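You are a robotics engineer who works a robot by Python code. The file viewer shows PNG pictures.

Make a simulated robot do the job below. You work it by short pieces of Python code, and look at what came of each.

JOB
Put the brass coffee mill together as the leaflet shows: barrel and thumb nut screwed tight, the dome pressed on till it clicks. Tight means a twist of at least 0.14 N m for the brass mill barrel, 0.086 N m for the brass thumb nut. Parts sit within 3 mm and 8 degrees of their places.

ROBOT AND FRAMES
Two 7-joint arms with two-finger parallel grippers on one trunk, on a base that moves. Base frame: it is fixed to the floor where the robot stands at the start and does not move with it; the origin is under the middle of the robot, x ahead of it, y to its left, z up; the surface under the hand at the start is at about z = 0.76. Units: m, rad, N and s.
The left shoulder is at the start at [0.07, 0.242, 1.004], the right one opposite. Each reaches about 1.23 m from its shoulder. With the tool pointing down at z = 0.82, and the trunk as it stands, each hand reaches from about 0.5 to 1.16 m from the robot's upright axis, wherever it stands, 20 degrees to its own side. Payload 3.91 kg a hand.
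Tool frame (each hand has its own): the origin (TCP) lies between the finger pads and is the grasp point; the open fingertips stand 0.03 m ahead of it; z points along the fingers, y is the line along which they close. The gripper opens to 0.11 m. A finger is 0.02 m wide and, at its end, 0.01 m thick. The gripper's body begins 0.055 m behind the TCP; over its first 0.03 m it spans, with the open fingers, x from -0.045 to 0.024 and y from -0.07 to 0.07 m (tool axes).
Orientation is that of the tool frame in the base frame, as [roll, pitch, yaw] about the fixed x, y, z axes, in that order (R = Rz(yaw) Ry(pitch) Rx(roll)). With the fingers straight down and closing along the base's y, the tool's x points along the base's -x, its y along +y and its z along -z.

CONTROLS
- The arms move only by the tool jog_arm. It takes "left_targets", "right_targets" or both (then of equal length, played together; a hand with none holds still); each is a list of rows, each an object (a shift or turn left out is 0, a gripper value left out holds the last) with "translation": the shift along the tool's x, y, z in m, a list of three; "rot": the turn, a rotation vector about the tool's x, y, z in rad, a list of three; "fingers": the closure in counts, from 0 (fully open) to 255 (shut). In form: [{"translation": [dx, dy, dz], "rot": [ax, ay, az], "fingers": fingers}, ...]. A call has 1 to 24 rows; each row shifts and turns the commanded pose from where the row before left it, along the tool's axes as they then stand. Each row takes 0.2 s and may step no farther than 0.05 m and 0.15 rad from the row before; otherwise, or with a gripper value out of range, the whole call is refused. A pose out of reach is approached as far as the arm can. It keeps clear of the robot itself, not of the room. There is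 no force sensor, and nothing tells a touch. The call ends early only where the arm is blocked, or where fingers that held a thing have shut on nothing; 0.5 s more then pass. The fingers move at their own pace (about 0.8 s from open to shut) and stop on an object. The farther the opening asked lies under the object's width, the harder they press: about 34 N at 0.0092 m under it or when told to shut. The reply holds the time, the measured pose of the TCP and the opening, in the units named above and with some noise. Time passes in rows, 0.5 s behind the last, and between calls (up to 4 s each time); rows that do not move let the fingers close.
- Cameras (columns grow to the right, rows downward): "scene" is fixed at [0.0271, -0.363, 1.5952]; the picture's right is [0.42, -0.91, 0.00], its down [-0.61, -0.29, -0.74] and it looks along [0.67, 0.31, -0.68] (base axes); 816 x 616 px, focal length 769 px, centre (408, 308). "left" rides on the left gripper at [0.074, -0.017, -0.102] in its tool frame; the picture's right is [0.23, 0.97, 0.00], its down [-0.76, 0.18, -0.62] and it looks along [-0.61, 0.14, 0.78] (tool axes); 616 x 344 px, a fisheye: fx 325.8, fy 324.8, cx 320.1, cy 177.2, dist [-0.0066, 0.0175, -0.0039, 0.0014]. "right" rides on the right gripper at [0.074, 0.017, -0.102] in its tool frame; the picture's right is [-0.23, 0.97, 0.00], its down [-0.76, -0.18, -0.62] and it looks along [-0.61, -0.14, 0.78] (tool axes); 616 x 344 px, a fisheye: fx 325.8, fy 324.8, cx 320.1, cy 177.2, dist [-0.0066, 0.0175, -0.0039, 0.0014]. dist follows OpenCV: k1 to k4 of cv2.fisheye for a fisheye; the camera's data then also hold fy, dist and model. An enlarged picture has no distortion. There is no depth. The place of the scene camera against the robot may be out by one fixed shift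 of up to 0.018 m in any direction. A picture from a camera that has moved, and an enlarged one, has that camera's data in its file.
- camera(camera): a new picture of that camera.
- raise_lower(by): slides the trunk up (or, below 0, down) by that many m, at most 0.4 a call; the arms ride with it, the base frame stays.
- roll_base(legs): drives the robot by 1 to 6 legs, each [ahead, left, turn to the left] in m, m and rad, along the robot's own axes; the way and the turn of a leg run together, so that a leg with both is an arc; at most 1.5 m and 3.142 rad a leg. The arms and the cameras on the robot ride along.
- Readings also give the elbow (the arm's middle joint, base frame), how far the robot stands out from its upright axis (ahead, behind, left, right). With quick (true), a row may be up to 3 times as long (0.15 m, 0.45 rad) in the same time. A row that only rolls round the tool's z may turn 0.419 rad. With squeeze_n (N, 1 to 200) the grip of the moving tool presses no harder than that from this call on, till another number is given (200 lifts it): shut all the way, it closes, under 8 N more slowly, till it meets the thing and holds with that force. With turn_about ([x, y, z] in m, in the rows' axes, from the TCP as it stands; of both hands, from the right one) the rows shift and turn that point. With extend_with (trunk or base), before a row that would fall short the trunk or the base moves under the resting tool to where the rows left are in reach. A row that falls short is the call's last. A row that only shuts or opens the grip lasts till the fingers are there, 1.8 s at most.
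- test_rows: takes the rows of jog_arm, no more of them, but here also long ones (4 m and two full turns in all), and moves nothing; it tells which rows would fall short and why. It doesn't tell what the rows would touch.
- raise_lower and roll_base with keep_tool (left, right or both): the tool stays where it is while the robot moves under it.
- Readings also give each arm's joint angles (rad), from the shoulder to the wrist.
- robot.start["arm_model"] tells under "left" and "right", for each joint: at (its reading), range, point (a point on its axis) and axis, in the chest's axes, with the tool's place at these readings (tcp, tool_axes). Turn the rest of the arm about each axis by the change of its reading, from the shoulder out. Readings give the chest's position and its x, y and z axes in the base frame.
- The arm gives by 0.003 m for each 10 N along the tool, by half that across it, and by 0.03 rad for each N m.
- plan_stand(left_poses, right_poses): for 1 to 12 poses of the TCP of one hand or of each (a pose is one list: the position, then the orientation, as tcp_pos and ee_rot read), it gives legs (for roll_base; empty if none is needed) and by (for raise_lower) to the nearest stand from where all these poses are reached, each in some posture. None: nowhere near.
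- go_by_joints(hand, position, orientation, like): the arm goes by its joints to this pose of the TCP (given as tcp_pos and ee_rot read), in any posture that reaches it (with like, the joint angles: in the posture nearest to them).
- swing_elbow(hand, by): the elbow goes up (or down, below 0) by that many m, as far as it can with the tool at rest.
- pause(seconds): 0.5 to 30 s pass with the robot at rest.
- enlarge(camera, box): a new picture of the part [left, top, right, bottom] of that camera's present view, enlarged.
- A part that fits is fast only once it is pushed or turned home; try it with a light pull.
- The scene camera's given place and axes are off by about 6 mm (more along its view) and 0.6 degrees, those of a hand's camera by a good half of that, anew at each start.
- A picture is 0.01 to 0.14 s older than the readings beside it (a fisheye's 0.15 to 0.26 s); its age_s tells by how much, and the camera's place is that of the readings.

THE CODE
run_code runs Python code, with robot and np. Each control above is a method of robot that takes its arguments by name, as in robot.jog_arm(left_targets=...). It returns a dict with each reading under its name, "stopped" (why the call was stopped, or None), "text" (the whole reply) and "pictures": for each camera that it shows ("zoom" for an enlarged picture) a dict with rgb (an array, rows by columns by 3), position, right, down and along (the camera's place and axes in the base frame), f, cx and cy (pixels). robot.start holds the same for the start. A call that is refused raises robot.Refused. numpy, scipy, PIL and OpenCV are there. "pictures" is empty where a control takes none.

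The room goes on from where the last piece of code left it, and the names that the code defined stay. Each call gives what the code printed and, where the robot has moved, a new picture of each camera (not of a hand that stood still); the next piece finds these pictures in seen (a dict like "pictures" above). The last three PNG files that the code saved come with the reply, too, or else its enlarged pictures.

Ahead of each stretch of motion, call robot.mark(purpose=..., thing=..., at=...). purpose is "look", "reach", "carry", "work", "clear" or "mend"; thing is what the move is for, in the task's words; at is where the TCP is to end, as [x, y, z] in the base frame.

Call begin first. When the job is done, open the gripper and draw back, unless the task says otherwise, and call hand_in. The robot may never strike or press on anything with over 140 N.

Request:
begin()

```text
The code runs in /workdir/runs/start0.
time_s: 0.0
left_tcp_pos: [0.7178, 0.2046, 1.0539]
left_ee_rot: [3.141, -0.003, 3.141]
left_width: 0.1098
left_joint angles: [1.599, 0.768, -1.121, 1.852, -1.417, 2.012, -2.021]
left_elbow: [0.4814, 0.595, 1.028]
right_tcp_pos: [0.6246, -0.442, 1.0405]
right_ee_rot: [3.14, 0.0, -3.141]
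right_width: 0.11
right_joint angles: [-0.25, 2.161, 0.38, 2.002, 2.121, -1.401, 0.574]
right_elbow: [0.1817, -0.6845, 1.2984]
trunk travel left (down, up): [-0.449, 0.491]
robot x, y, heading: [0.002, 0.0032, -0.004]
stands out: [0.781, 0.27, 0.688, 0.786]
chest position: [0.0089, -0.0004, 1.004]
chest axes: [[1.0, 0.0, -0.0081], [0.0, 1.0, 0.0012], [0.0081, -0.0012, 1.0]]
at 0 s; pictures: scene, right, left
```

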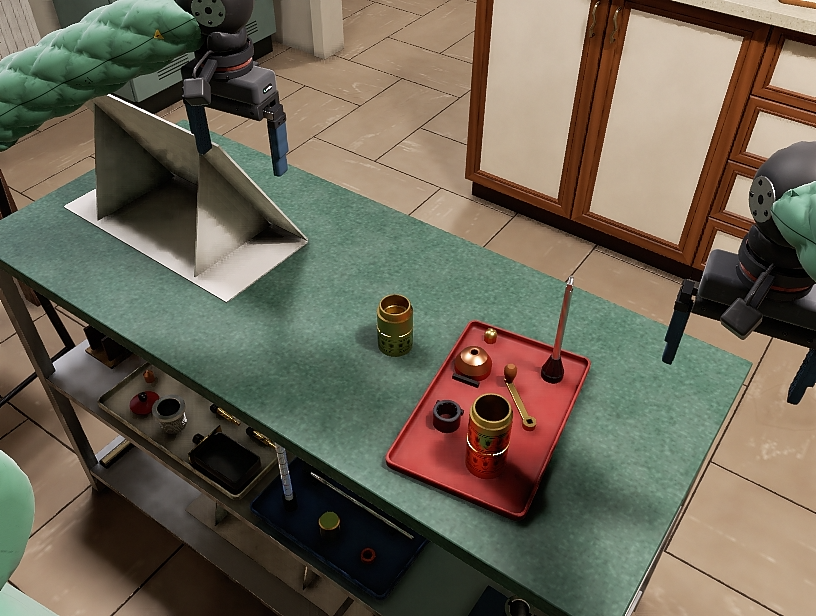

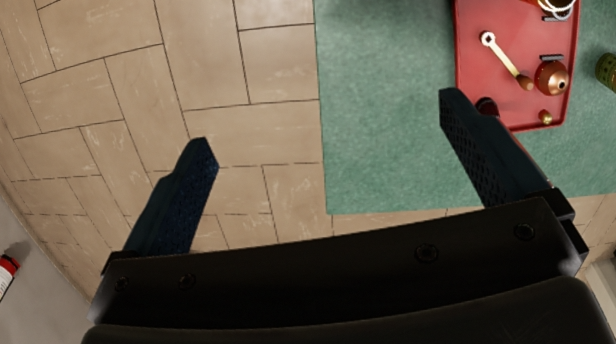

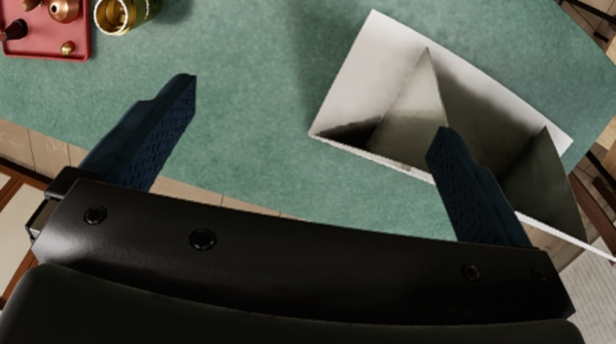

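```python
from PIL import Image
import numpy as np, json
print(robot.start.keys())
print(robot.start['arm_model'])
for k,p in robot.start['pictures'].items():
    print(k,{a:b for a,b in p.items() if a!='rgb'})
r=robot.enlarge(camera='scene',box=[370,260,610,530])
Image.fromarray(r['pictures']['zoom']['rgb']).save('a.png')
print({a:b for a,b in r['pictures']['zoom'].items() if a!='rgb'}, r['pictures']['zoom']['rgb'].shape)
r=robot.enlarge(camera='scene',box=[40,70,330,310])
Image.fromarray(r['pictures']['zoom']['rgb']).save('b.png')
```

```text
dict_keys(['stopped', 'text', 'time_s', 'left_tcp_pos', 'left_ee_rot', 'left_width', 'left_joint angles', 'left_elbow', 'right_tcp_pos', 'right_ee_rot', 'right_width', 'right_joint angles', 'right_elbow', 'trunk travel left (down, up)', 'robot x, y, heading', 'stands out', 'chest position', 'chest axes', 'pictures', 'arm_model'])
{'left': {'at': [1.59802, 0.76864, -1.11963, 1.8511, -1.41773, 2.01184, -2.02161], 'range': [[-1.15192, 2.96706], [-0.40143, 2.56563], [-2.56563, 2.56563], [0.03491, 2.51327], [-2.86234, 2.86234], [-2.00713, 2.00713], [-3.00197, 3.00197]], 'point': [[0.0619, 0.1571, 0.001], [0.0619, 0.2437, 0.0009], [0.1784, 0.3565, 0.0049], [0.473, 0.5957, 0.0312], [0.5668, 0.484, 0.1061], [0.6983, 0.2078, 0.2534], [0.6991, 0.2078, 0.1984]], 'axis': [[0.0, -1.0, 0.0012], [-0.0353, 0.0012, 0.9994], [-0.7184, -0.6952, -0.0245], [0.3347, -0.3145, -0.8883], [-0.3874, 0.8134, -0.4339], [0.9, 0.4357, 0.0132], [-0.0153, 0.0012, 0.9999]], 'slides': [False, False, False, False, False, False, False], 'tcp': [0.7012, 0.2076, 0.0634], 'tool_axes': [[-0.9999, 0.0, -0.0153], [0.0, 1.0, -0.0012], [0.0153, -0.0012, -0.9999]]}, 'right': {'at': [-0.24906, 2.16089, 0.38066, 2.00242, 2.12075, -1.4022, 0.57421], 'range': [[-1.15192, 2.96706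], [-0.40143, 2.56563], [-2.56563, 2.56563], [0.03491, 2.51327], [-2.86234, 2.86234], [-2.00713, 2.00713], [-3.00197, 3.00197]], 'point': [[0.0618, -0.1546, 0.0014], [0.0618, -0.2413, 0.0015], [0.0834, -0.376, 0.0894], [0.1699, -0.6826, 0.2972], [0.3221, -0.6219, 0.2918], [0.604, -0.4402, 0.2389], [0.6048, -0.4402, 0.1839]], 'axis': [[0.0, -1.0, 0.0012], [-0.9711, 0.0003, 0.2387], [0.1328, -0.8302, 0.5414], [-0.1767, 0.5177, 0.8371], [0.8302, 0.5352, -0.1557], [0.543, -0.8396, 0.0095], [0.0154, -0.0013, -0.9999]], 'slides': [False, False, False, False, False, False, False], 'tcp': [0.6069, -0.4404, 0.049], 'tool_axes': [[-0.9999, 0.0, -0.0154], [0.0, 1.0, -0.0013], [0.0154, -0.0013, -0.9999]]}}
scene {'position': array([ 0.0271, -0.363 ,  1.5952]), 'right': array([ 0.4244, -0.9055,  0.    ]), 'down': array([-0.6139, -0.2877, -0.7351]), 'along': array([ 0.6656,  0.312 , -0.6779]), 'f': 769.2, 'cx': 408.0, 'cy': 308.0, 'age_s': 0.103}
right {'position': array([ 0.5502, -0.4261,  1.1422]), 'right': array([0.2258, 0.9741, 0.0016]), 'down': array([ 0.7623, -0.1777,  0.6224]), 'along': array([ 0.6066, -0.1393, -0.7827]), 'f': 325.8, 'cx': 320.1, 'cy': 177.2, 'fy': 324.8, 'dist': array([-0.0066,  0.0175, -0.0039,  0.0014]), 'model': 'fisheye', 'age_s': 0.253}
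left {'position': array([0.645 , 0.1892, 1.1559]), 'right': array([-0.2264,  0.9741,  0.0024]), 'down': array([0.7627, 0.1757, 0.6224]), 'along': array([ 0.6058,  0.1427, -0.7828]), 'f': 325.8, 'cx': 320.1, 'cy': 177.2, 'fy': 324.8, 'dist': array([-0.0066,  0.0175, -0.0039,  0.0014]), 'model': 'fisheye', 'age_s': 0.225}
{'position': array([ 0.0271, -0.363 ,  1.5952]), 'right': array([ 0.4244, -0.9055,  0.    ]), 'down': array([-0.6139, -0.2877, -0.7351]), 'along': array([ 0.6656,  0.312 , -0.6779]), 'f': 1755.0, 'cx': 220.9, 'cy': 109.5, 'age_s': 0.103} (616, 816, 3)
at 0 s; pictures: a.png, b.png
```

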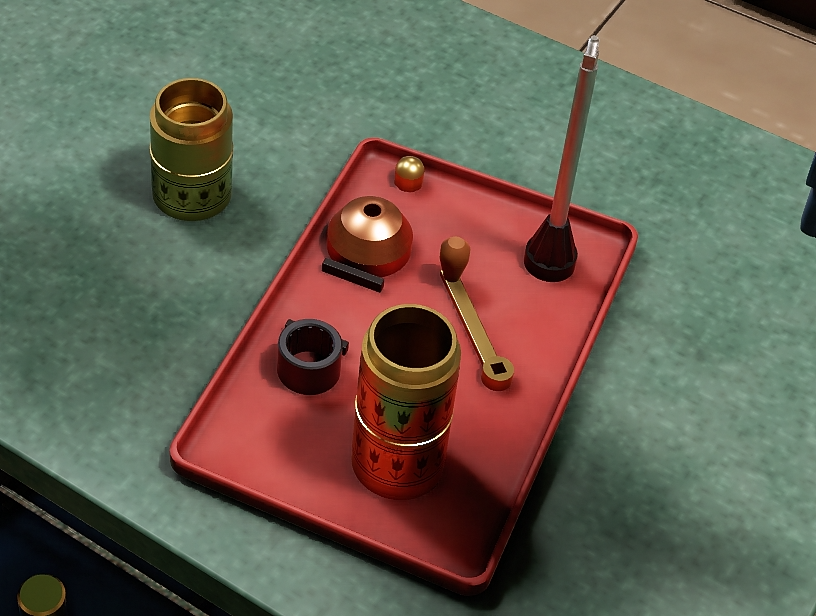

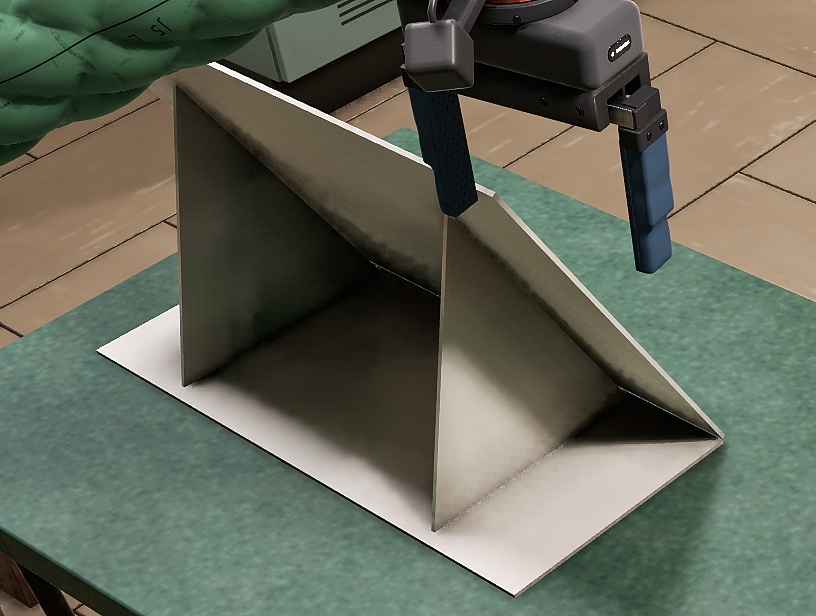

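```python
import cv2
from scipy.spatial.transform import Rotation as Rot
np.set_printoptions(precision=4,suppress=True,linewidth=160)
def ray(p,u,v):
    if p.get('model')=='fisheye':
        K=np.array([[p['f'],0,p['cx']],[0,p['fy'],p['cy']],[0,0,1.]])
        q=cv2.fisheye.undistortPoints(np.array([[[u,v]]],float),K,np.array(p['dist'],float)).ravel()
        x,y=q
    else:
        x=(u-p['cx'])/p['f'];y=(v-p['cy'])/p.get('fy',p['f'])
    d=x*np.array(p['right'])+y*np.array(p['down'])+np.array(p['along'])
    return np.array(p['position'],float),d/np.linalg.norm(d)
def atz(p,u,v,z):
    o,d=ray(p,u,v);return o+d*(z-o[2])/d[2]
def proj(p,P):
    P=np.atleast_2d(np.array(P,float))-np.array(p['position'])
    c=np.stack([P@p['right'],P@p['down'],P@p['along']],1)
    if p.get('model')=='fisheye':
        r=np.hypot(c[:,0],c[:,1]);th=np.arctan2(r,c[:,2]);k=p['dist']
        td=th*(1+k[0]*th**2+k[1]*th**4+k[2]*th**6+k[3]*th**8)
        return np.stack([p['cx']+p['f']*td*c[:,0]/r,p['cy']+p['fy']*td*c[:,1]/r],1)
    return np.stack([p['cx']+p['f']*c[:,0]/c[:,2],p['cy']+p.get('fy',p['f'])*c[:,1]/c[:,2]],1)
def tri(obs):
    A=np.zeros((3,3));b=np.zeros(3);R=[]
    for p,u,v in obs:
        o,d=ray(p,u,v);M=np.eye(3)-np.outer(d,d);A+=M;b+=M@o;R.append((o,M))
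    X=np.linalg.solve(A,b)
    return X,[round(float(np.linalg.norm(M@(X-o))),4) for o,M in R]
def zoom(cam,box,name=None):
    r=robot.enlarge(camera=cam,box=[int(b) for b in box]);p=r['pictures']['zoom']
    if name: Image.fromarray(p['rgb']).save(name)
    return p
S0=robot.start['pictures']['scene'];L0=robot.start['pictures']['left'];R0=robot.start['pictures']['right']
for uv in [(65,207),(227,300),(307,241)]: print('base',atz(S0,*uv,0.76))
for uv in [(373,9),(308,133),(573,138)]: print('baseL',atz(L0,*uv,0.76))
print(tri([(S0,227,300),(L0,373,9)]),tri([(S0,307,241),(L0,308,133)]),tri([(S0,65,207),(L0,573,138)]))
for n,uv in dict(tab1=(750,364),tab2=(183,122),tab3=(0,262),tab4=(630,610),tab5=(545,612),cup=(394,343),barrel=(485,463),ring=(447,420),dome=(473,367),nut=(490,338),cone=(552,374),cr=(529,424),t1=(472,321),t2=(591,360),t3=(524,517),t4=(387,461)).items(): print(n,atz(S0,*uv,0.76))
Z1=zoom('scene',[360,285,440,365],'a.png')
Z2=zoom('scene',[440,315,550,400],'b.png')
Z3=zoom('scene',[420,380,550,485],'c.png')
```

```text
base [0.8272 0.7195 0.76  ]
base [0.74  0.295 0.76 ]
base [0.9296 0.2574 0.76  ]
baseL [0.6886 0.2646 0.76  ]
baseL [0.8775 0.2267 0.76  ]
baseL [0.7651 0.6755 0.76  ]
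(array([0.6844, 0.2494, 0.8224]), [0.0042, 0.0042]) (array([0.8521, 0.2154, 0.8205]), [0.0106, 0.0106]) (array([0.743 , 0.5968, 0.8395]), [0.012, 0.012])
tab1 [ 0.9516 -0.4904  0.76  ]
tab2 [1.1792 0.7165 0.76  ]
tab3 [0.6558 0.7035 0.76  ]
tab4 [ 0.4998 -0.4168  0.76  ]
tab5 [ 0.4571 -0.3311  0.76  ]
cup [0.7667 0.0073 0.76  ]
barrel [ 0.618  -0.1978  0.76  ]
ring [ 0.6631 -0.1244  0.76  ]
dome [ 0.7714 -0.1203  0.76  ]
nut [ 0.839  -0.1216  0.76  ]
cone [ 0.8075 -0.2302  0.76  ]
cr [ 0.7046 -0.2294  0.76  ]
t1 [ 0.8626 -0.0826  0.76  ]
t2 [ 0.8594 -0.2745  0.76  ]
t3 [ 0.5627 -0.2704  0.76  ]
t4 [ 0.5662 -0.0797  0.76  ]
at 0 s; pictures: a.png, b.png, c.png
```

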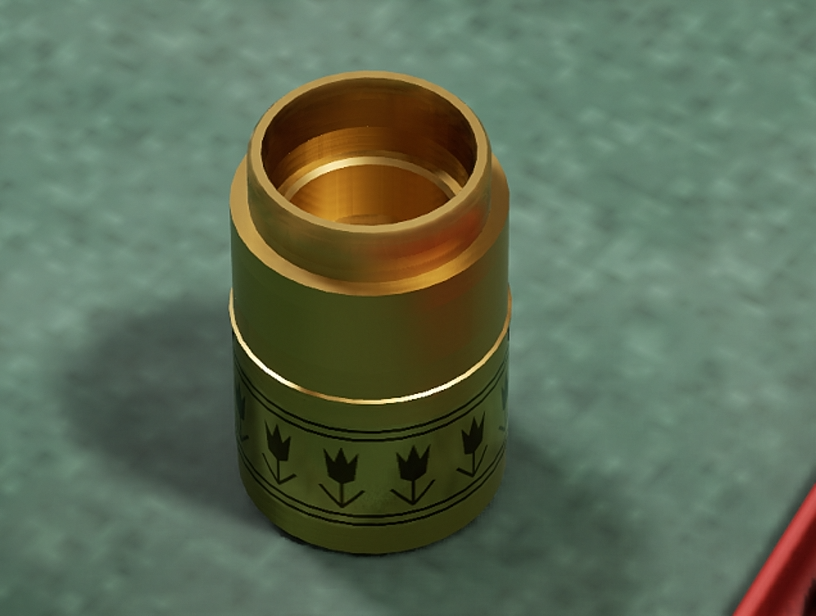

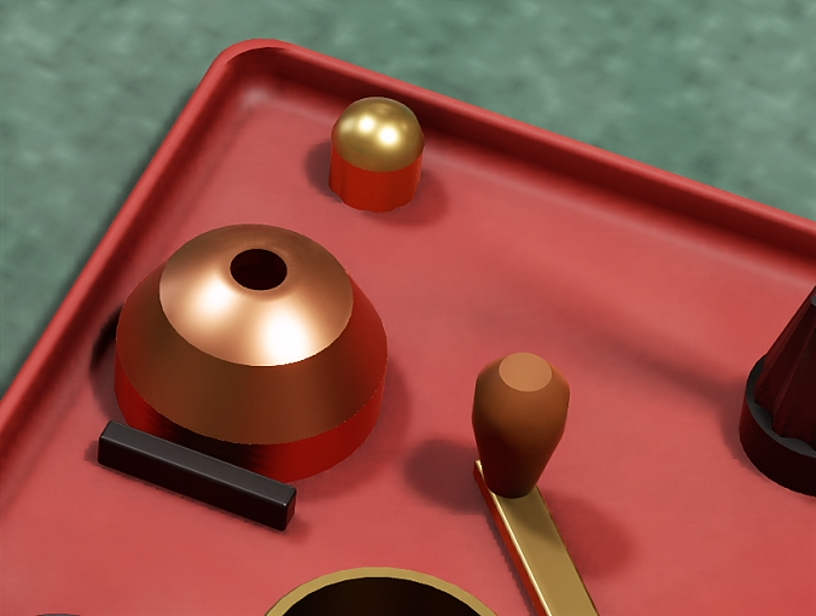

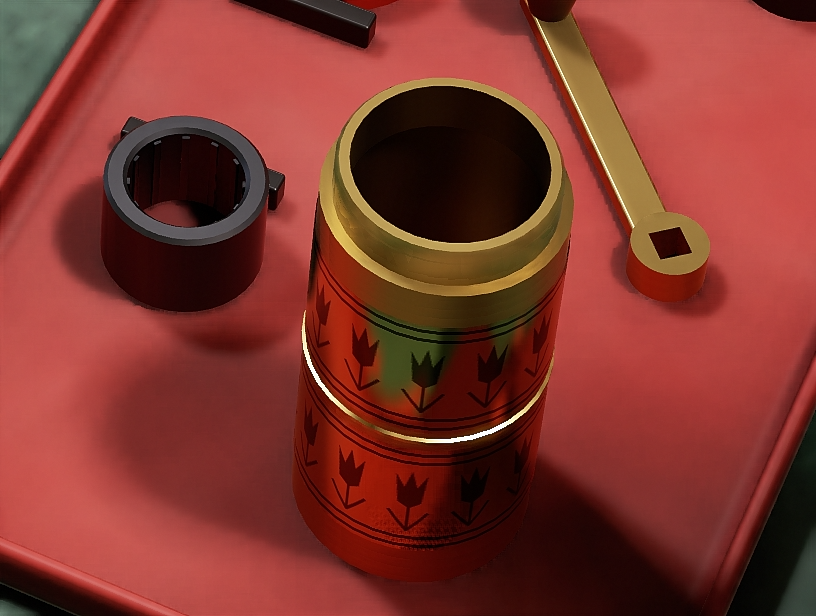

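```python
ZL=zoom('left',[0,0,180,100],'a.png')
ZR=zoom('right',[440,0,616,140],'b.png')
ZL2=zoom('left',[290,0,616,270],'c.png')
print(tri([(S0,490,335),(L0,67,47),(R0,546,117)]))
print(tri([(L0,67,47),(R0,546,117)]))
```

```text
(array([ 0.7957, -0.1368,  0.7889]), [0.0163, 0.0101, 0.0101])
(array([ 0.7928, -0.1421,  0.7784]), [0.0035, 0.0035])
at 0 s; pictures: a.png, b.png, c.png
```

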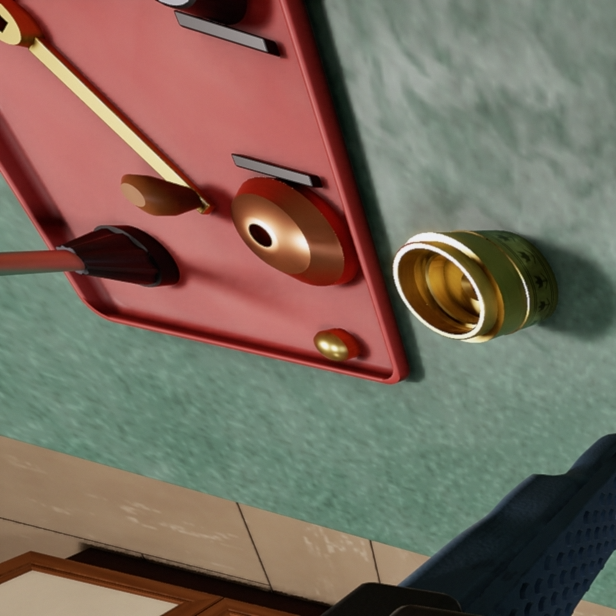

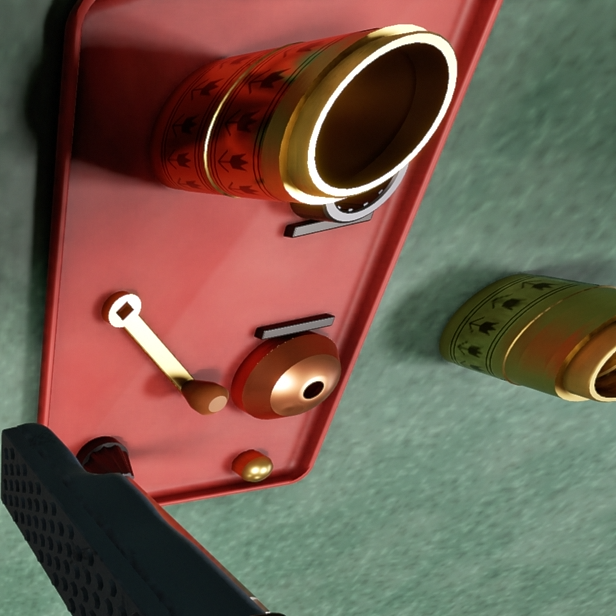

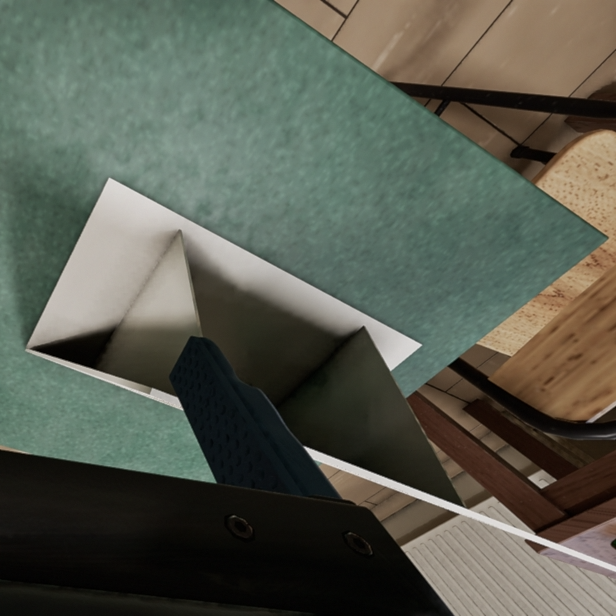

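```python
g=atz(ZL2,365,327,0.763);o,d=ray(ZL2,465,505)
t=np.dot(g[:2]-o[:2],d[:2])/np.dot(d[:2],d[:2]);print('gusset',g,o+t*d)
A=atz(ZL2,109,179,0.763);B=atz(ZL2,27,348,0.763);C=atz(ZL2,422,345,0.763);print(A,B,C)
wdir=(C-A)/np.linalg.norm(C-A)
o,d=ray(ZL2,152,392);t=np.dot(B-o,wdir)/np.dot(d,wdir);Ttop=o+t*d;print('top corner',Ttop,np.linalg.norm(Ttop-B))
print('table corner',atz(ZL2,609,238,0.76),atz(ZL2,275,0,0.76))
print('table R',atz(R0,327,213,0.76),atz(R0,314,0,0.76),atz(R0,480,209,0.76))

AM=robot.start['arm_model']
state=dict(robot.start)
def upd(r):
    for k,v in r.items():
        if k not in('pictures','text'): state[k]=v
    return r
def pose(h):
    return np.array(state[h+'_tcp_pos'],float),Rot.from_euler('xyz',state[h+'_ee_rot']).as_matrix()
def fk(h,q,chest=None,allpts=False):
    m=AM[h];R=np.eye(3);t=np.zeros(3);pts=[]
    for i in range(7):
        a=np.array(m['axis'][i],float);a/=np.linalg.norm(a);p=np.array(m['point'][i])
        pts.append(R@p+t)
        Ri=Rot.from_rotvec(a*(q[i]-m['at'][i])).as_matrix()
        t=t+R@(p-Ri@p);R=R@Ri
    P=R@np.array(m['tcp'])+t;Rt=R@np.array(m['tool_axes']).T
    cp=np.array(state['chest position']) if chest is None else np.array(chest);Rc=np.array(state['chest axes']).T
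    if allpts: return np.array([Rc@x+cp for x in pts+[P]])
    return Rc@P+cp,Rc@Rt
for h in('left','right'): print(fk(h,state[h+'_joint angles']),fk(h,state[h+'_joint angles'],allpts=True))
def Rtool(head,tilt=0):
    # head: heading (deg) of tool x (camera side); tilt: deg the fingers lean from straight down toward that heading
    R0_=np.array([[1,0,0],[0,-1,0],[0,0,-1.]])
    return Rot.from_euler('z',head,degrees=True).as_matrix()@Rot.from_euler('y',-tilt,degrees=True).as_matrix()@R0_
print(Rtool(180),Rtool(-90,60))
```

```text
gusset [0.7636 0.5948 0.763 ] [0.8159 0.5714 0.9703]
[0.6896 0.2639 0.763 ] [0.8762 0.2285 0.763 ] [0.7685 0.677  0.763 ]
top corner [0.7289 0.2567 1.0285] 0.30498372829046105
table corner [0.6272 0.7606 0.76  ] [0.556  0.3428 0.76  ]
table R [ 0.9228 -0.5001  0.76  ] [ 0.5959 -0.4431  0.76  ] [ 0.9827 -0.2313  0.76  ]
(array([0.7101, 0.2065, 1.0619]), array([[-1.    ,  0.0011,  0.0068],
       [ 0.0011,  1.    ,  0.0011],
       [-0.0068,  0.0012, -1.    ]])) [[0.0708 0.1567 1.0047]
 [0.0708 0.2433 1.0047]
 [0.1874 0.356  1.008 ]
 [0.4824 0.595  1.0324]
 [0.5766 0.483  1.1063]
 [0.7088 0.2062 1.2519]
 [0.7092 0.2063 1.1969]
 [0.7101 0.2065 1.0619]]
(array([ 0.6165, -0.441 ,  1.0469]), array([[-1.    ,  0.0005,  0.0069],
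       [ 0.0005,  1.    ,  0.0006],
       [-0.0069,  0.0006, -1.    ]])) [[ 0.0707 -0.155   1.0047]
 [ 0.0707 -0.2417  1.0047]
 [ 0.0931 -0.3765  1.0923]
 [ 0.1815 -0.6833  1.2989]
 [ 0.3337 -0.6227  1.2922]
 [ 0.6152 -0.4412  1.2368]
 [ 0.6155 -0.4411  1.1818]
 [ 0.6165 -0.441   1.0469]]
[[-1.  0.  0.]
 [ 0.  1.  0.]
 [ 0.  0. -1.]] [[ 0.    -1.     0.   ]
 [-0.5   -0.    -0.866]
 [ 0.866  0.    -0.5  ]]
at 0 s; pictures: none, as the robot has not moved
```

```python
from scipy.optimize import least_squares
def corr(p,x):
    q=dict(p);R=Rot.from_rotvec(x[3:6]).as_matrix()
    q['position']=np.array(p['position'])+x[:3]
    for k in('right','down','along'): q[k]=R@np.array(p[k])
    return q
pairs=[(A,(227,300)),(B,(307,241)),(C,(65,207)),(atz(R0,327,213,0.76),(750,364)),(np.array([0.7928,-0.1421,0.7784]),(490,335))]
def res(x):
    q=corr(S0,x);return np.concatenate([ (proj(q,P)[0]-uv)/3 for P,uv in pairs]+[x[:3]/0.015,x[3:]/0.012])
s=least_squares(res,np.zeros(6));print(s.x,res(s.x));xs=s.x;Sc=corr(S0,xs)
o,d=ray(Sc,216,145);t=np.dot(B-o,wdir)/np.dot(d,wdir);Ttop=o+t*d;print('top corner',Ttop,np.linalg.norm(Ttop-B),proj(ZL2,Ttop))
o,d=ray(Sc,108,94);t=np.dot(C-o,wdir)/np.dot(d,wdir);T2=o+t*d;print(T2,proj(ZL2,T2))
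print(proj(Sc,[[0.7178,0.2046-0.06,1.024],[0.7178,0.2046+0.06,1.024],[0.6246,-0.442+0.06,1.0105],[0.6246,-0.442-0.06,1.0105]]))
print(proj(S0,[[0.7178,0.2046-0.06,1.024],[0.7178,0.2046+0.06,1.024],[0.6246,-0.442+0.06,1.0105],[0.6246,-0.442-0.06,1.0105]]))
ZFL=zoom('scene',[170,90,310,195],'a.png');ZFR=zoom('scene',[650,290,816,415],'b.png')
```

```text
[-0.0152 -0.0118 -0.003  -0.0122  0.0082  0.0118] [-0.1864  0.6632  0.1129  0.3195 -0.4607 -0.111   0.051  -0.2677  0.4838 -0.2387 -1.0131 -0.7862 -0.2023 -1.0154  0.684   0.9802]
top corner [0.7258 0.2572 1.0291] 0.3070397033274142 [[156.7107 387.1816]]
[0.9139 0.6493 0.9234] [[404.3833 533.4837]]
[[283.1624 171.5029]
 [208.6552 149.7104]
 [666.4926 353.274 ]
 [788.21   392.2904]]
[[280.6066 193.1017]
 [205.0266 171.7601]
 [672.2775 374.8288]
 [796.7964 413.5368]]
at 0 s; pictures: a.png, b.png
```

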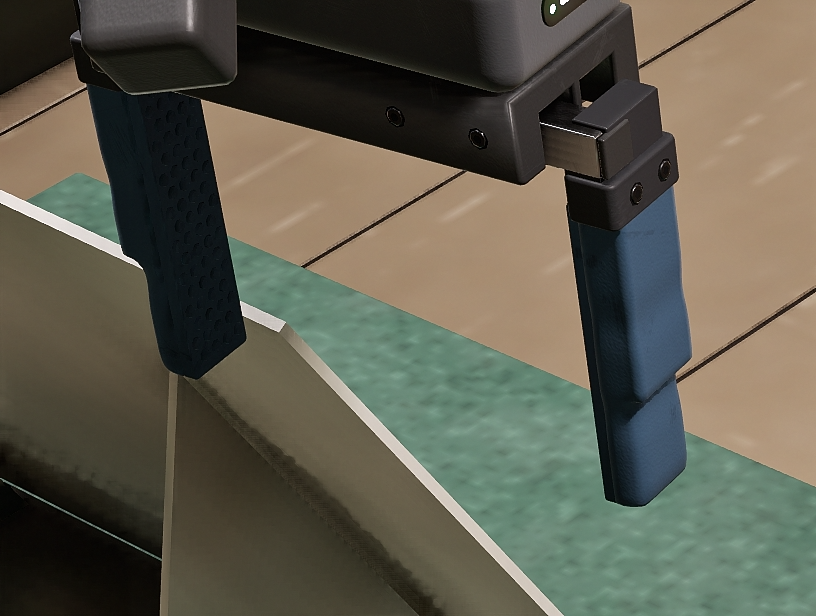

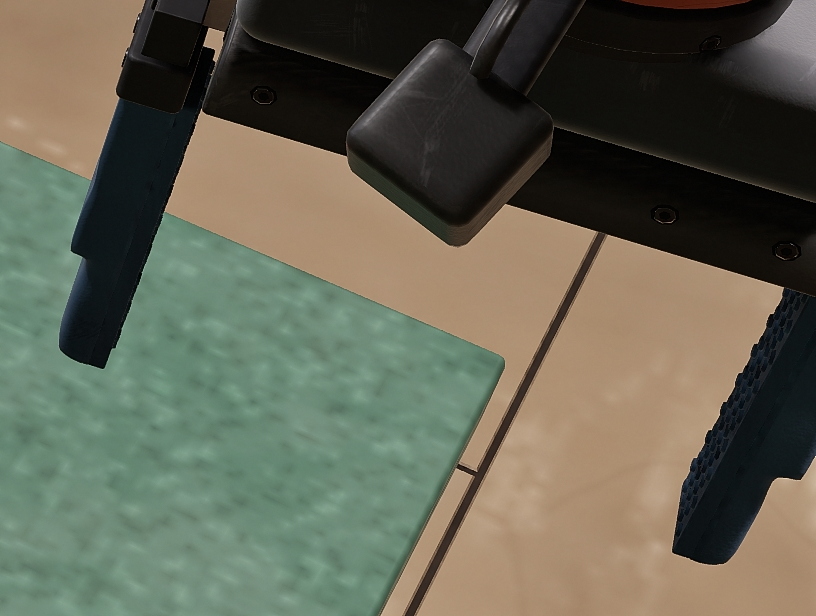

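```python
from scipy.spatial.transform import Slerp
def lerp(a,b,t):
    return (a[0]+(b[0]-a[0])*t, a[1]@Rot.from_rotvec(Rot.from_matrix(a[1].T@b[1]).as_rotvec()*t).as_matrix())
def ang(Ra,Rb): return np.linalg.norm(Rot.from_matrix(Ra.T@Rb).as_rotvec())
def path(start,wps,v=0.042,w=0.135,blend=0.04,n=None,ease=True):
    W=[start]+[(np.array(p,float),R) for p,R in wps];D=[W[0]]
    prev=W[0]
    for i in range(1,len(W)):
        if i<len(W)-1:
            bl=blend[i-1] if hasattr(blend,'__len__') else blend
            la=max(np.linalg.norm(W[i][0]-W[i-1][0]),1e-6);lb=max(np.linalg.norm(W[i+1][0]-W[i][0]),1e-6)
            a=lerp(W[i],W[i-1],min(.5,bl/la));b=lerp(W[i],W[i+1],min(.5,bl/lb))
            D+=[lerp(prev,a,t) for t in np.linspace(0,1,30)[1:]]
            D+=[lerp(lerp(a,W[i],t),lerp(W[i],b,t),t) for t in np.linspace(0,1,30)[1:]];prev=b
        else: D+=[lerp(prev,W[i],t) for t in np.linspace(0,1,30)[1:]]
    c=np.cumsum([0]+[max(np.linalg.norm(b[0]-a[0])/v,ang(a[1],b[1])/w,1e-9) for a,b in zip(D,D[1:])])
    N=n or int(np.ceil(c[-1]+(1 if ease else 0)))
    wt=np.ones(N)
    if ease and N>2: wt[0]=wt[-1]=.5
    out=[]
    for s_ in np.cumsum(wt)/wt.sum()*c[-1]:
        j=min(max(np.searchsorted(c,s_),1),len(c)-1);out.append(lerp(D[j-1],D[j],(s_-c[j-1])/(c[j]-c[j-1])))
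    return out
def torows(start,ps,fingers=None):
    rows=[];a=start
    for i,b in enumerate(ps):
        r={'translation':[float(x) for x in a[1].T@(b[0]-a[0])],'rot':[float(x) for x in Rot.from_matrix(a[1].T@b[1]).as_rotvec()]}
        if fingers and i in fingers: r['fingers']=int(fingers[i])
        rows.append(r);a=b
    return rows
def cnt(wd): return int(round(255*(1-wd/0.11)))
def show(r):
    print('stopped:',r['stopped'],'t',r.get('time_s'))
    for h in('left','right'):
        if h+'_tcp_pos' in r: print(h,r[h+'_tcp_pos'],r[h+'_ee_rot'],r[h+'_width'],'q',r[h+'_joint angles'],'elb',r[h+'_elbow'])
    print('chest',r.get('chest position'))
st=pose('left')
ps=path(st,[(st[0]+[-0.005,-0.005,0.06],st[1]),([0.955,0.41,1.20],Rtool(-11))],blend=0.02,w=0.145)
rows=torows(st,ps);print(len(rows))
print(robot.test_rows(left_targets=rows[:24])['text'])
```

```text
23
every row is in reach
at 0 s; pictures: scene
```

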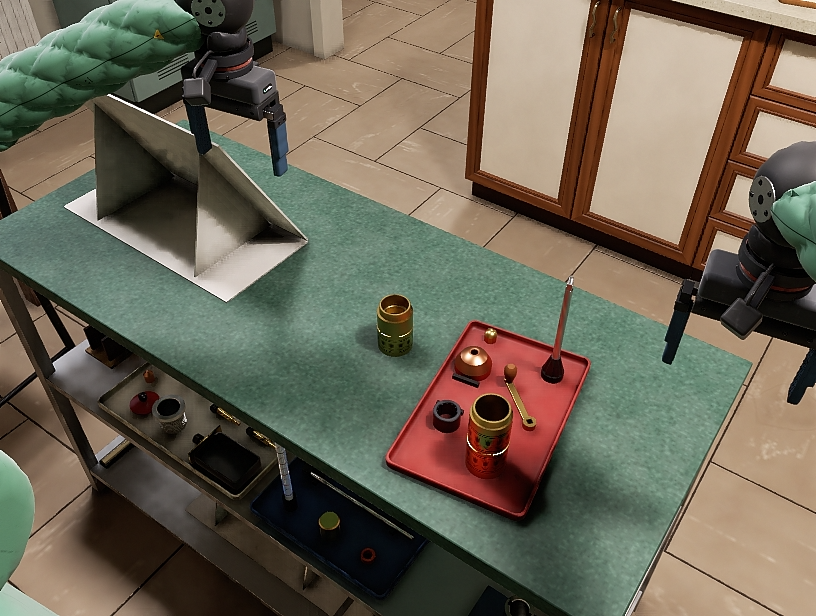

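```python
CAM={}
for h,p in(('left',L0),('right',R0)):
    P,R=pose(h);CAM[h]=dict(position=R.T@(p['position']-P),right=R.T@p['right'],down=R.T@p['down'],along=R.T@p['along'])
print(CAM)
def camat(h,P,R):
    q={k:v for k,v in (L0 if h=='left' else R0).items() if k!='rgb'}
    q['position']=np.array(P)+R@CAM[h]['position']
    for k in('right','down','along'): q[k]=R@CAM[h][k]
    return q
LF=np.array([B,B+0.42*wdir,Ttop+0.42*wdir,Ttop])
for P,R in[([0.955,0.41,1.20],Rtool(-11)),([0.955,0.41,1.25],Rtool(-11)),([0.98,0.41,1.25],Rtool(-11)),([0.97,0.40,1.25],Rtool(-20))]:
    print(proj(camat('left',P,R),LF).round().tolist())
```

```text
{'left': {'position': array([ 0.0731, -0.0154, -0.1018]), 'right': array([ 0.227 ,  0.974 , -0.0011]), 'down': array([-0.7607,  0.1765, -0.6246]), 'along': array([-0.6081,  0.1426,  0.7811])}, 'right': {'position': array([ 0.0744,  0.0161, -0.1017]), 'right': array([-0.2264,  0.974 , -0.    ]), 'down': array([-0.7622, -0.1772, -0.6227]), 'along': array([-0.6065, -0.1409,  0.7825])}}
[[421.0, 56.0], [181.0, 8.0], [106.0, 176.0], [429.0, 231.0]]
[[414.0, 48.0], [191.0, 3.0], [123.0, 153.0], [420.0, 205.0]]
[[412.0, 60.0], [193.0, 16.0], [129.0, 168.0], [416.0, 218.0]]
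[[416.0, 42.0], [192.0, 30.0], [146.0, 184.0], [439.0, 200.0]]
at 0 s; pictures: none, as the robot has not moved
```

```python
st=pose('left');tgt=[0.97,0.412,1.25]
ps=path(st,[(st[0]+[-0.005,-0.005,0.06],st[1]),(tgt,Rtool(-18))],blend=0.02,w=0.145)
rows=torows(st,ps);print(len(rows))
t=robot.test_rows(left_targets=rows)['text'];print(t)
if 'every row' in t:
    robot.mark(purpose='look',thing='leaflet',at=tgt)
    r=upd(robot.jog_arm(left_targets=rows));show(r);print(r['text'])
    print(ps[-1][0],Rot.from_matrix(ps[-1][1]).as_euler('xyz'))
    Z=zoom('left',[140,0,460,230],'a.png')
```

```text
22
every row is in reach
stopped: None t 5.7
left [0.9675, 0.412, 1.2537] [3.139, -0.001, -0.318] 0.1098 q [2.138, 0.478, -1.885, 0.668, -1.225, 1.93, -0.143] elb [0.4938, 0.4576, 1.2613]
right [0.6244, -0.442, 1.0408] [3.14, -0.002, -3.141] 0.11 q [-0.246, 2.159, 0.38, 2.004, 2.122, -1.403, 0.574] elb [0.1799, -0.6861, 1.2967]
chest [0.0094, -0.0016, 1.004]
time_s: 5.7
left_tcp_pos: [0.9675, 0.412, 1.2537]
left_ee_rot: [3.139, -0.001, -0.318]
left_width: 0.1098
left_joint angles: [2.138, 0.478, -1.885, 0.668, -1.225, 1.93, -0.143]
left_elbow: [0.4938, 0.4576, 1.2613]
right_tcp_pos: [0.6244, -0.442, 1.0408]
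right_ee_rot: [3.14, -0.002, -3.141]
right_width: 0.11
right_joint angles: [-0.246, 2.159, 0.38, 2.004, 2.122, -1.403, 0.574]
right_elbow: [0.1799, -0.6861, 1.2967]
left joints allow a turn about the tool's z of: [2.793, -3.142]
trunk travel left (down, up): [-0.449, 0.491]
robot x, y, heading: [0.002, 0.0032, -0.004]
stands out: [1.068, 0.27, 0.544, 0.786]
chest position: [0.0094, -0.0016, 1.004]
chest axes: [[1.0, -0.0001, -0.0089], [0.0001, 1.0, 0.001], [0.0089, -0.001, 1.0]]
[0.97  0.412 1.25 ] [ 3.1416  0.     -0.3142]
at 6 s; pictures: scene, left, a.png
```

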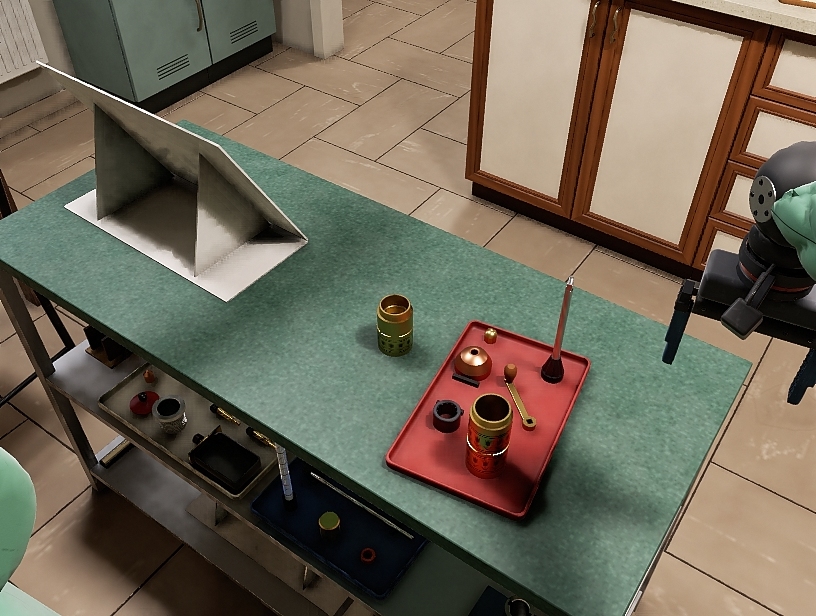

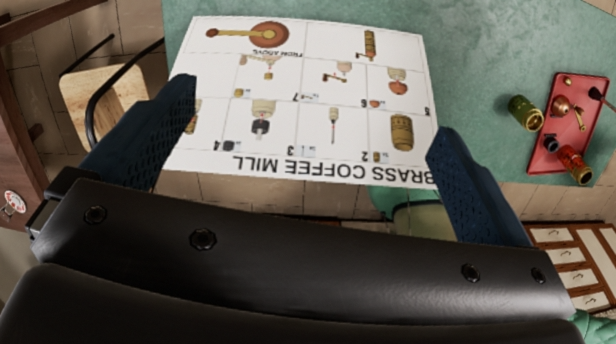

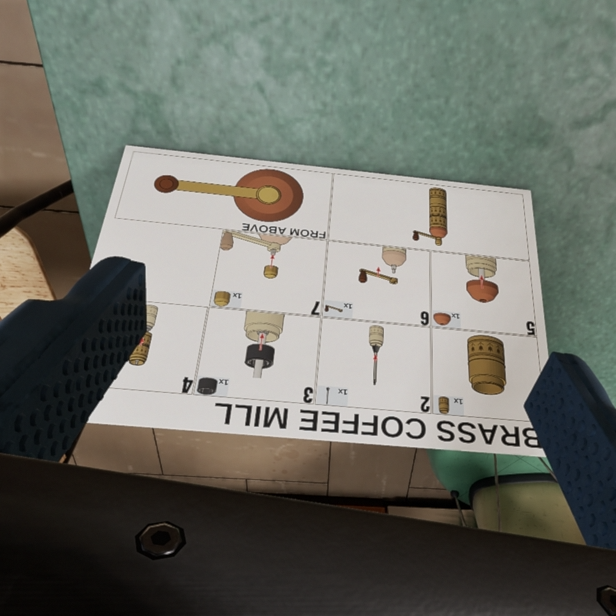

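```python
LL=seen['left']
for nm,box in(('a.png',[290,85,410,175]),('b.png',[170,80,300,170]),('c.png',[190,5,320,110])):
    z=zoom('left',box);Image.fromarray(z['rgb']).rotate(180).resize((1000,1000),Image.LANCZOS).save(nm)
```

```text
at 6 s; pictures: a.png, b.png, c.png
```

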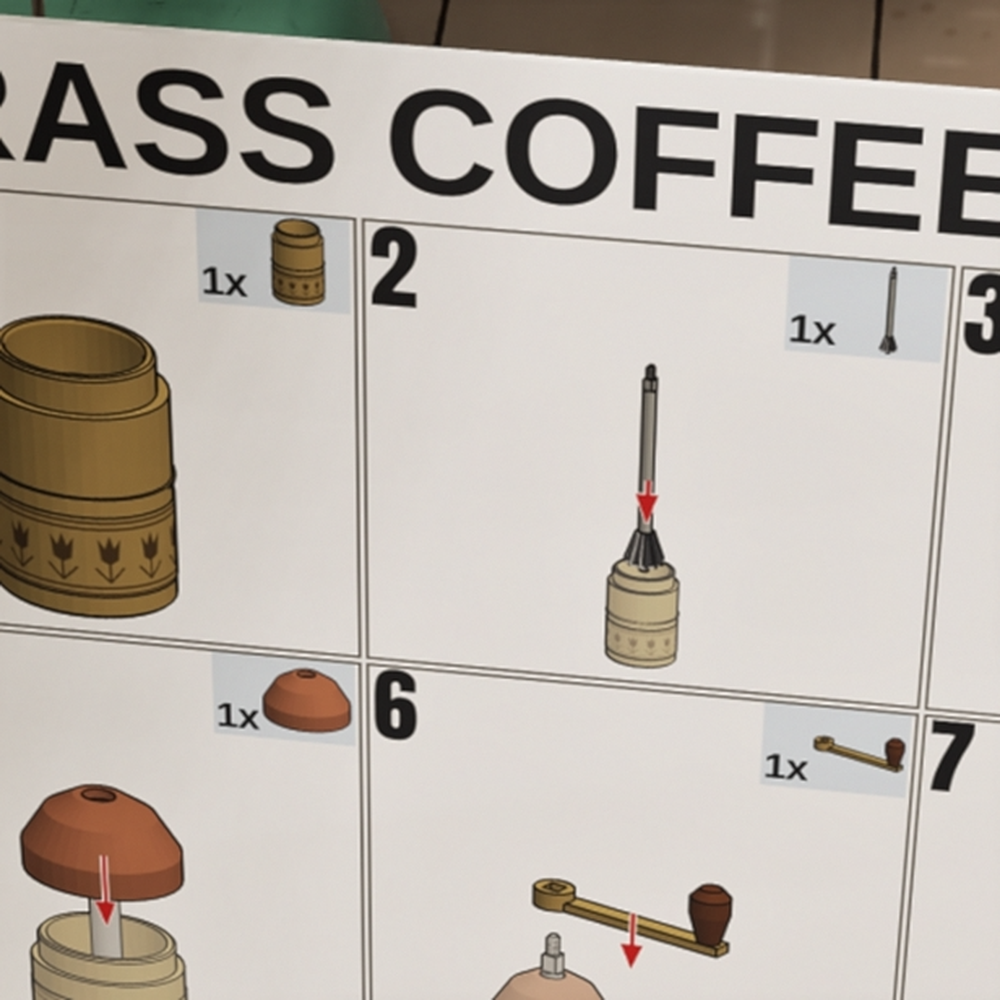

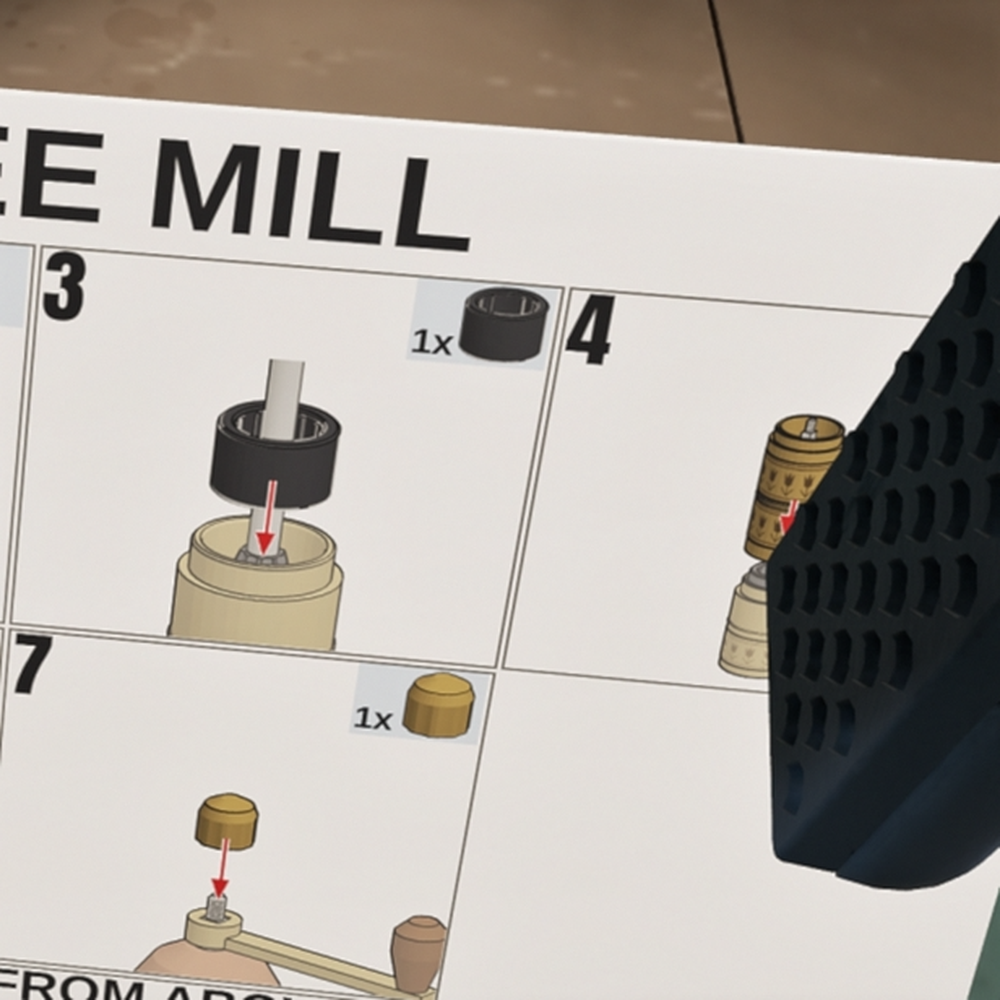

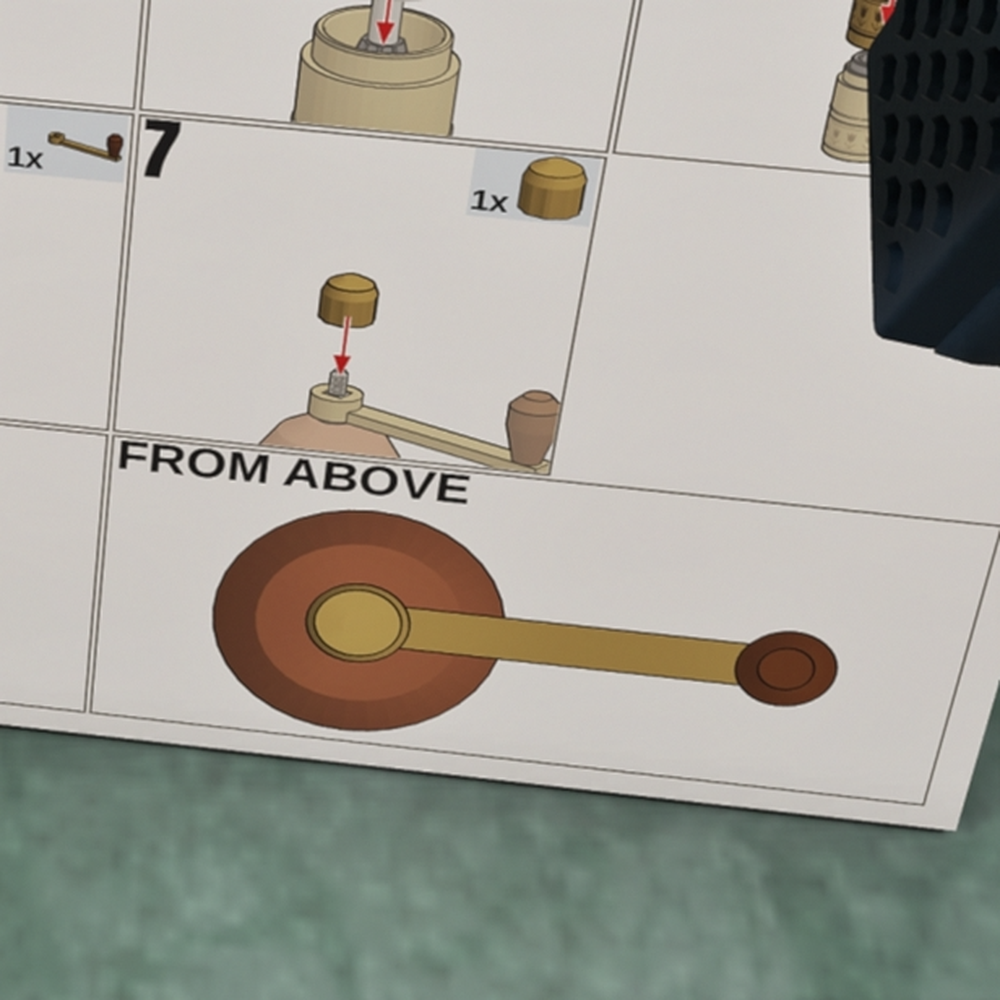

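```python
for nm,box in(('a.png',[305,15,430,115]),('b.png',[170,90,235,155])):
    z=zoom('left',box);Image.fromarray(z['rgb']).rotate(180).resize((1000,1000),Image.LANCZOS).save(nm)
ZL3=zoom('left',[500,65,616,190],'c.png')
```

```text
at 6 s; pictures: a.png, b.png, c.png
```

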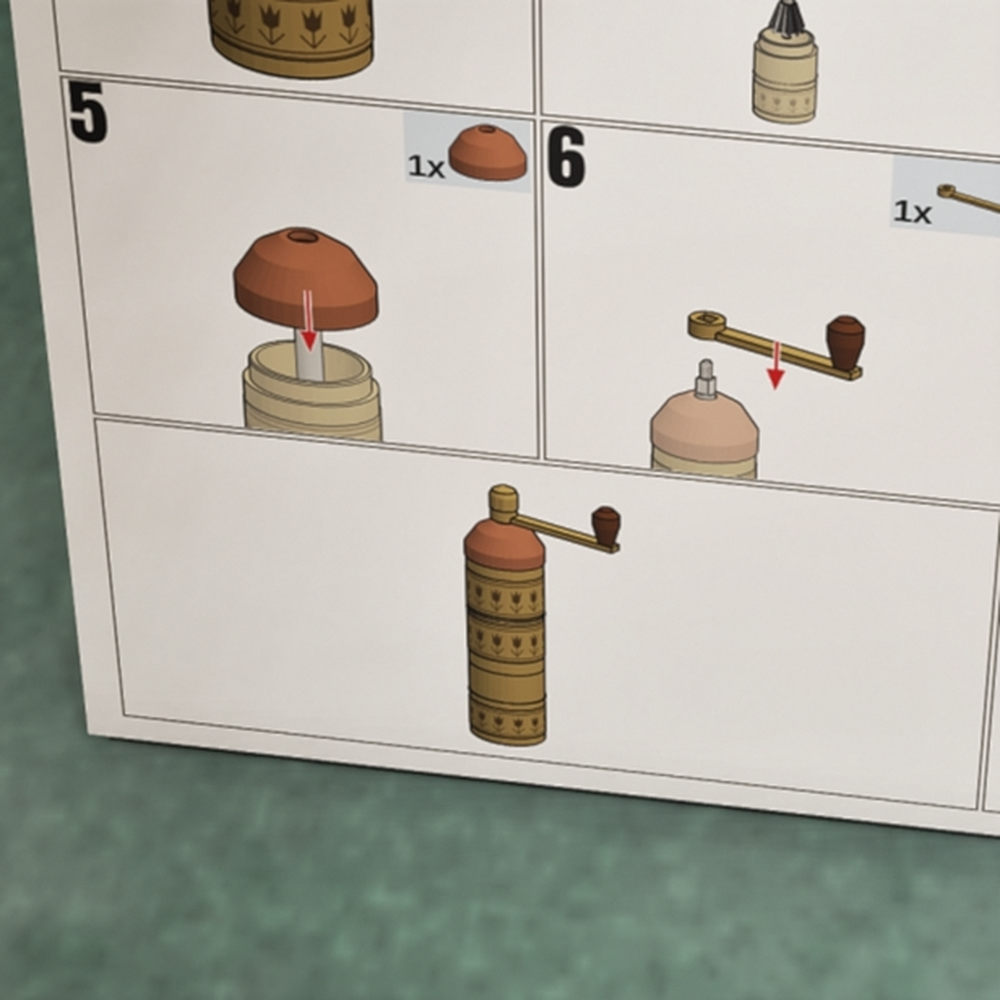

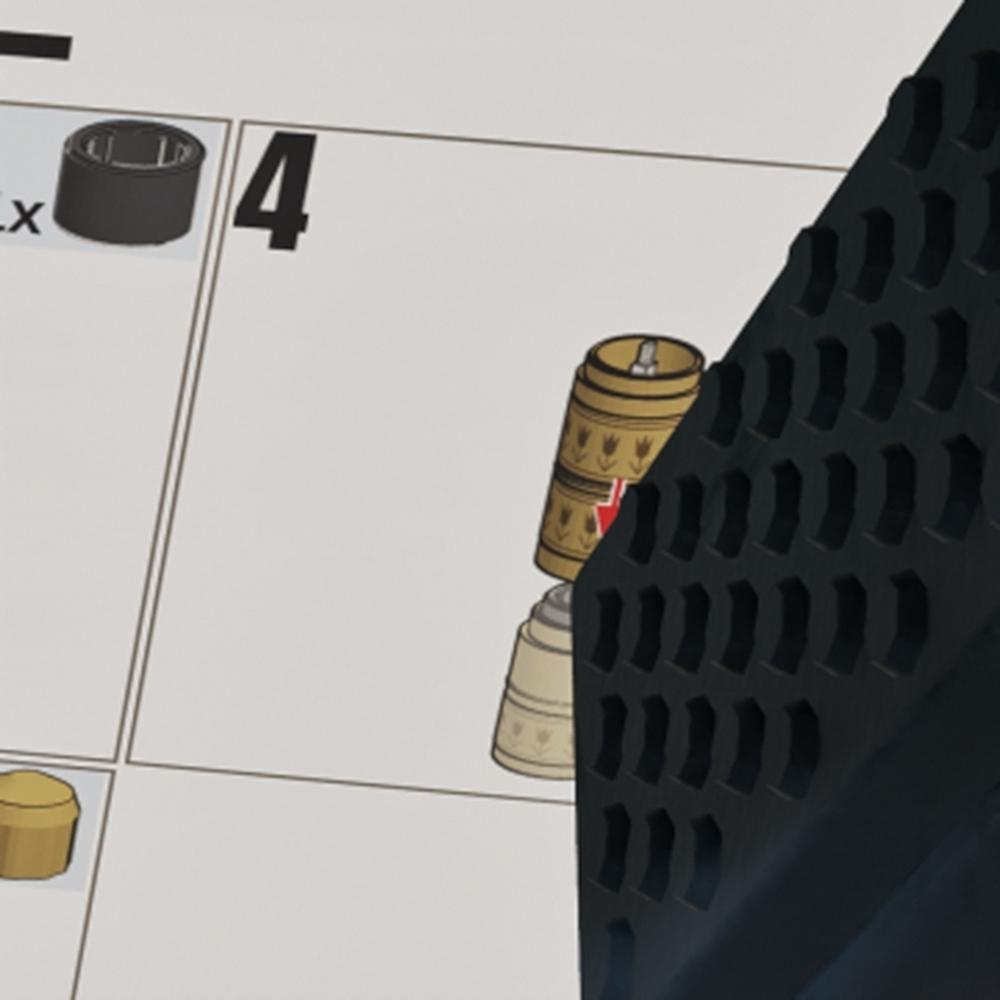

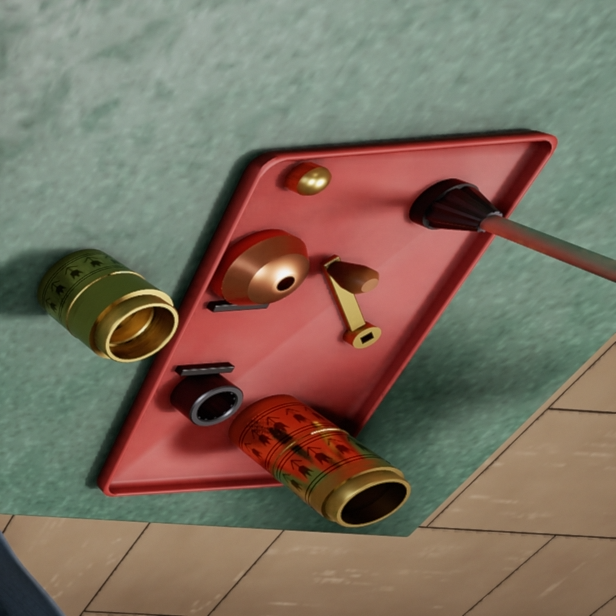

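```python
for i in range(5):
    r=robot.camera(camera='right');p=r['pictures']['right'];print(r.get('time_s'),r.get('right_tcp_pos'),r.get('right_ee_rot'),p['position'],p['along'])
print(r.keys())
z=zoom('left',[235,100,287,152]);Image.fromarray(z['rgb']).rotate(180).resize((900,900),Image.LANCZOS).save('a.png')
Z4=zoom('scene',[420,390,475,440]);Image.fromarray((255*(Z4['rgb']/255.)**0.55).astype('uint8')).save('b.png')
Z5=zoom('scene',[520,268,620,390],'c.png')
```

```text
None None None [ 0.55   -0.4262  1.1425] [ 0.6059 -0.1387 -0.7834]
None None None [ 0.55   -0.4262  1.1425] [ 0.6059 -0.1387 -0.7834]
None None None [ 0.55   -0.4262  1.1425] [ 0.6059 -0.1387 -0.7834]
None None None [ 0.55   -0.4262  1.1425] [ 0.6059 -0.1387 -0.7834]
None None None [ 0.55   -0.4262  1.1425] [ 0.6059 -0.1387 -0.7834]
dict_keys(['stopped', 'text', 'taken', 'pictures'])
at 6 s; pictures: a.png, b.png, c.png
```

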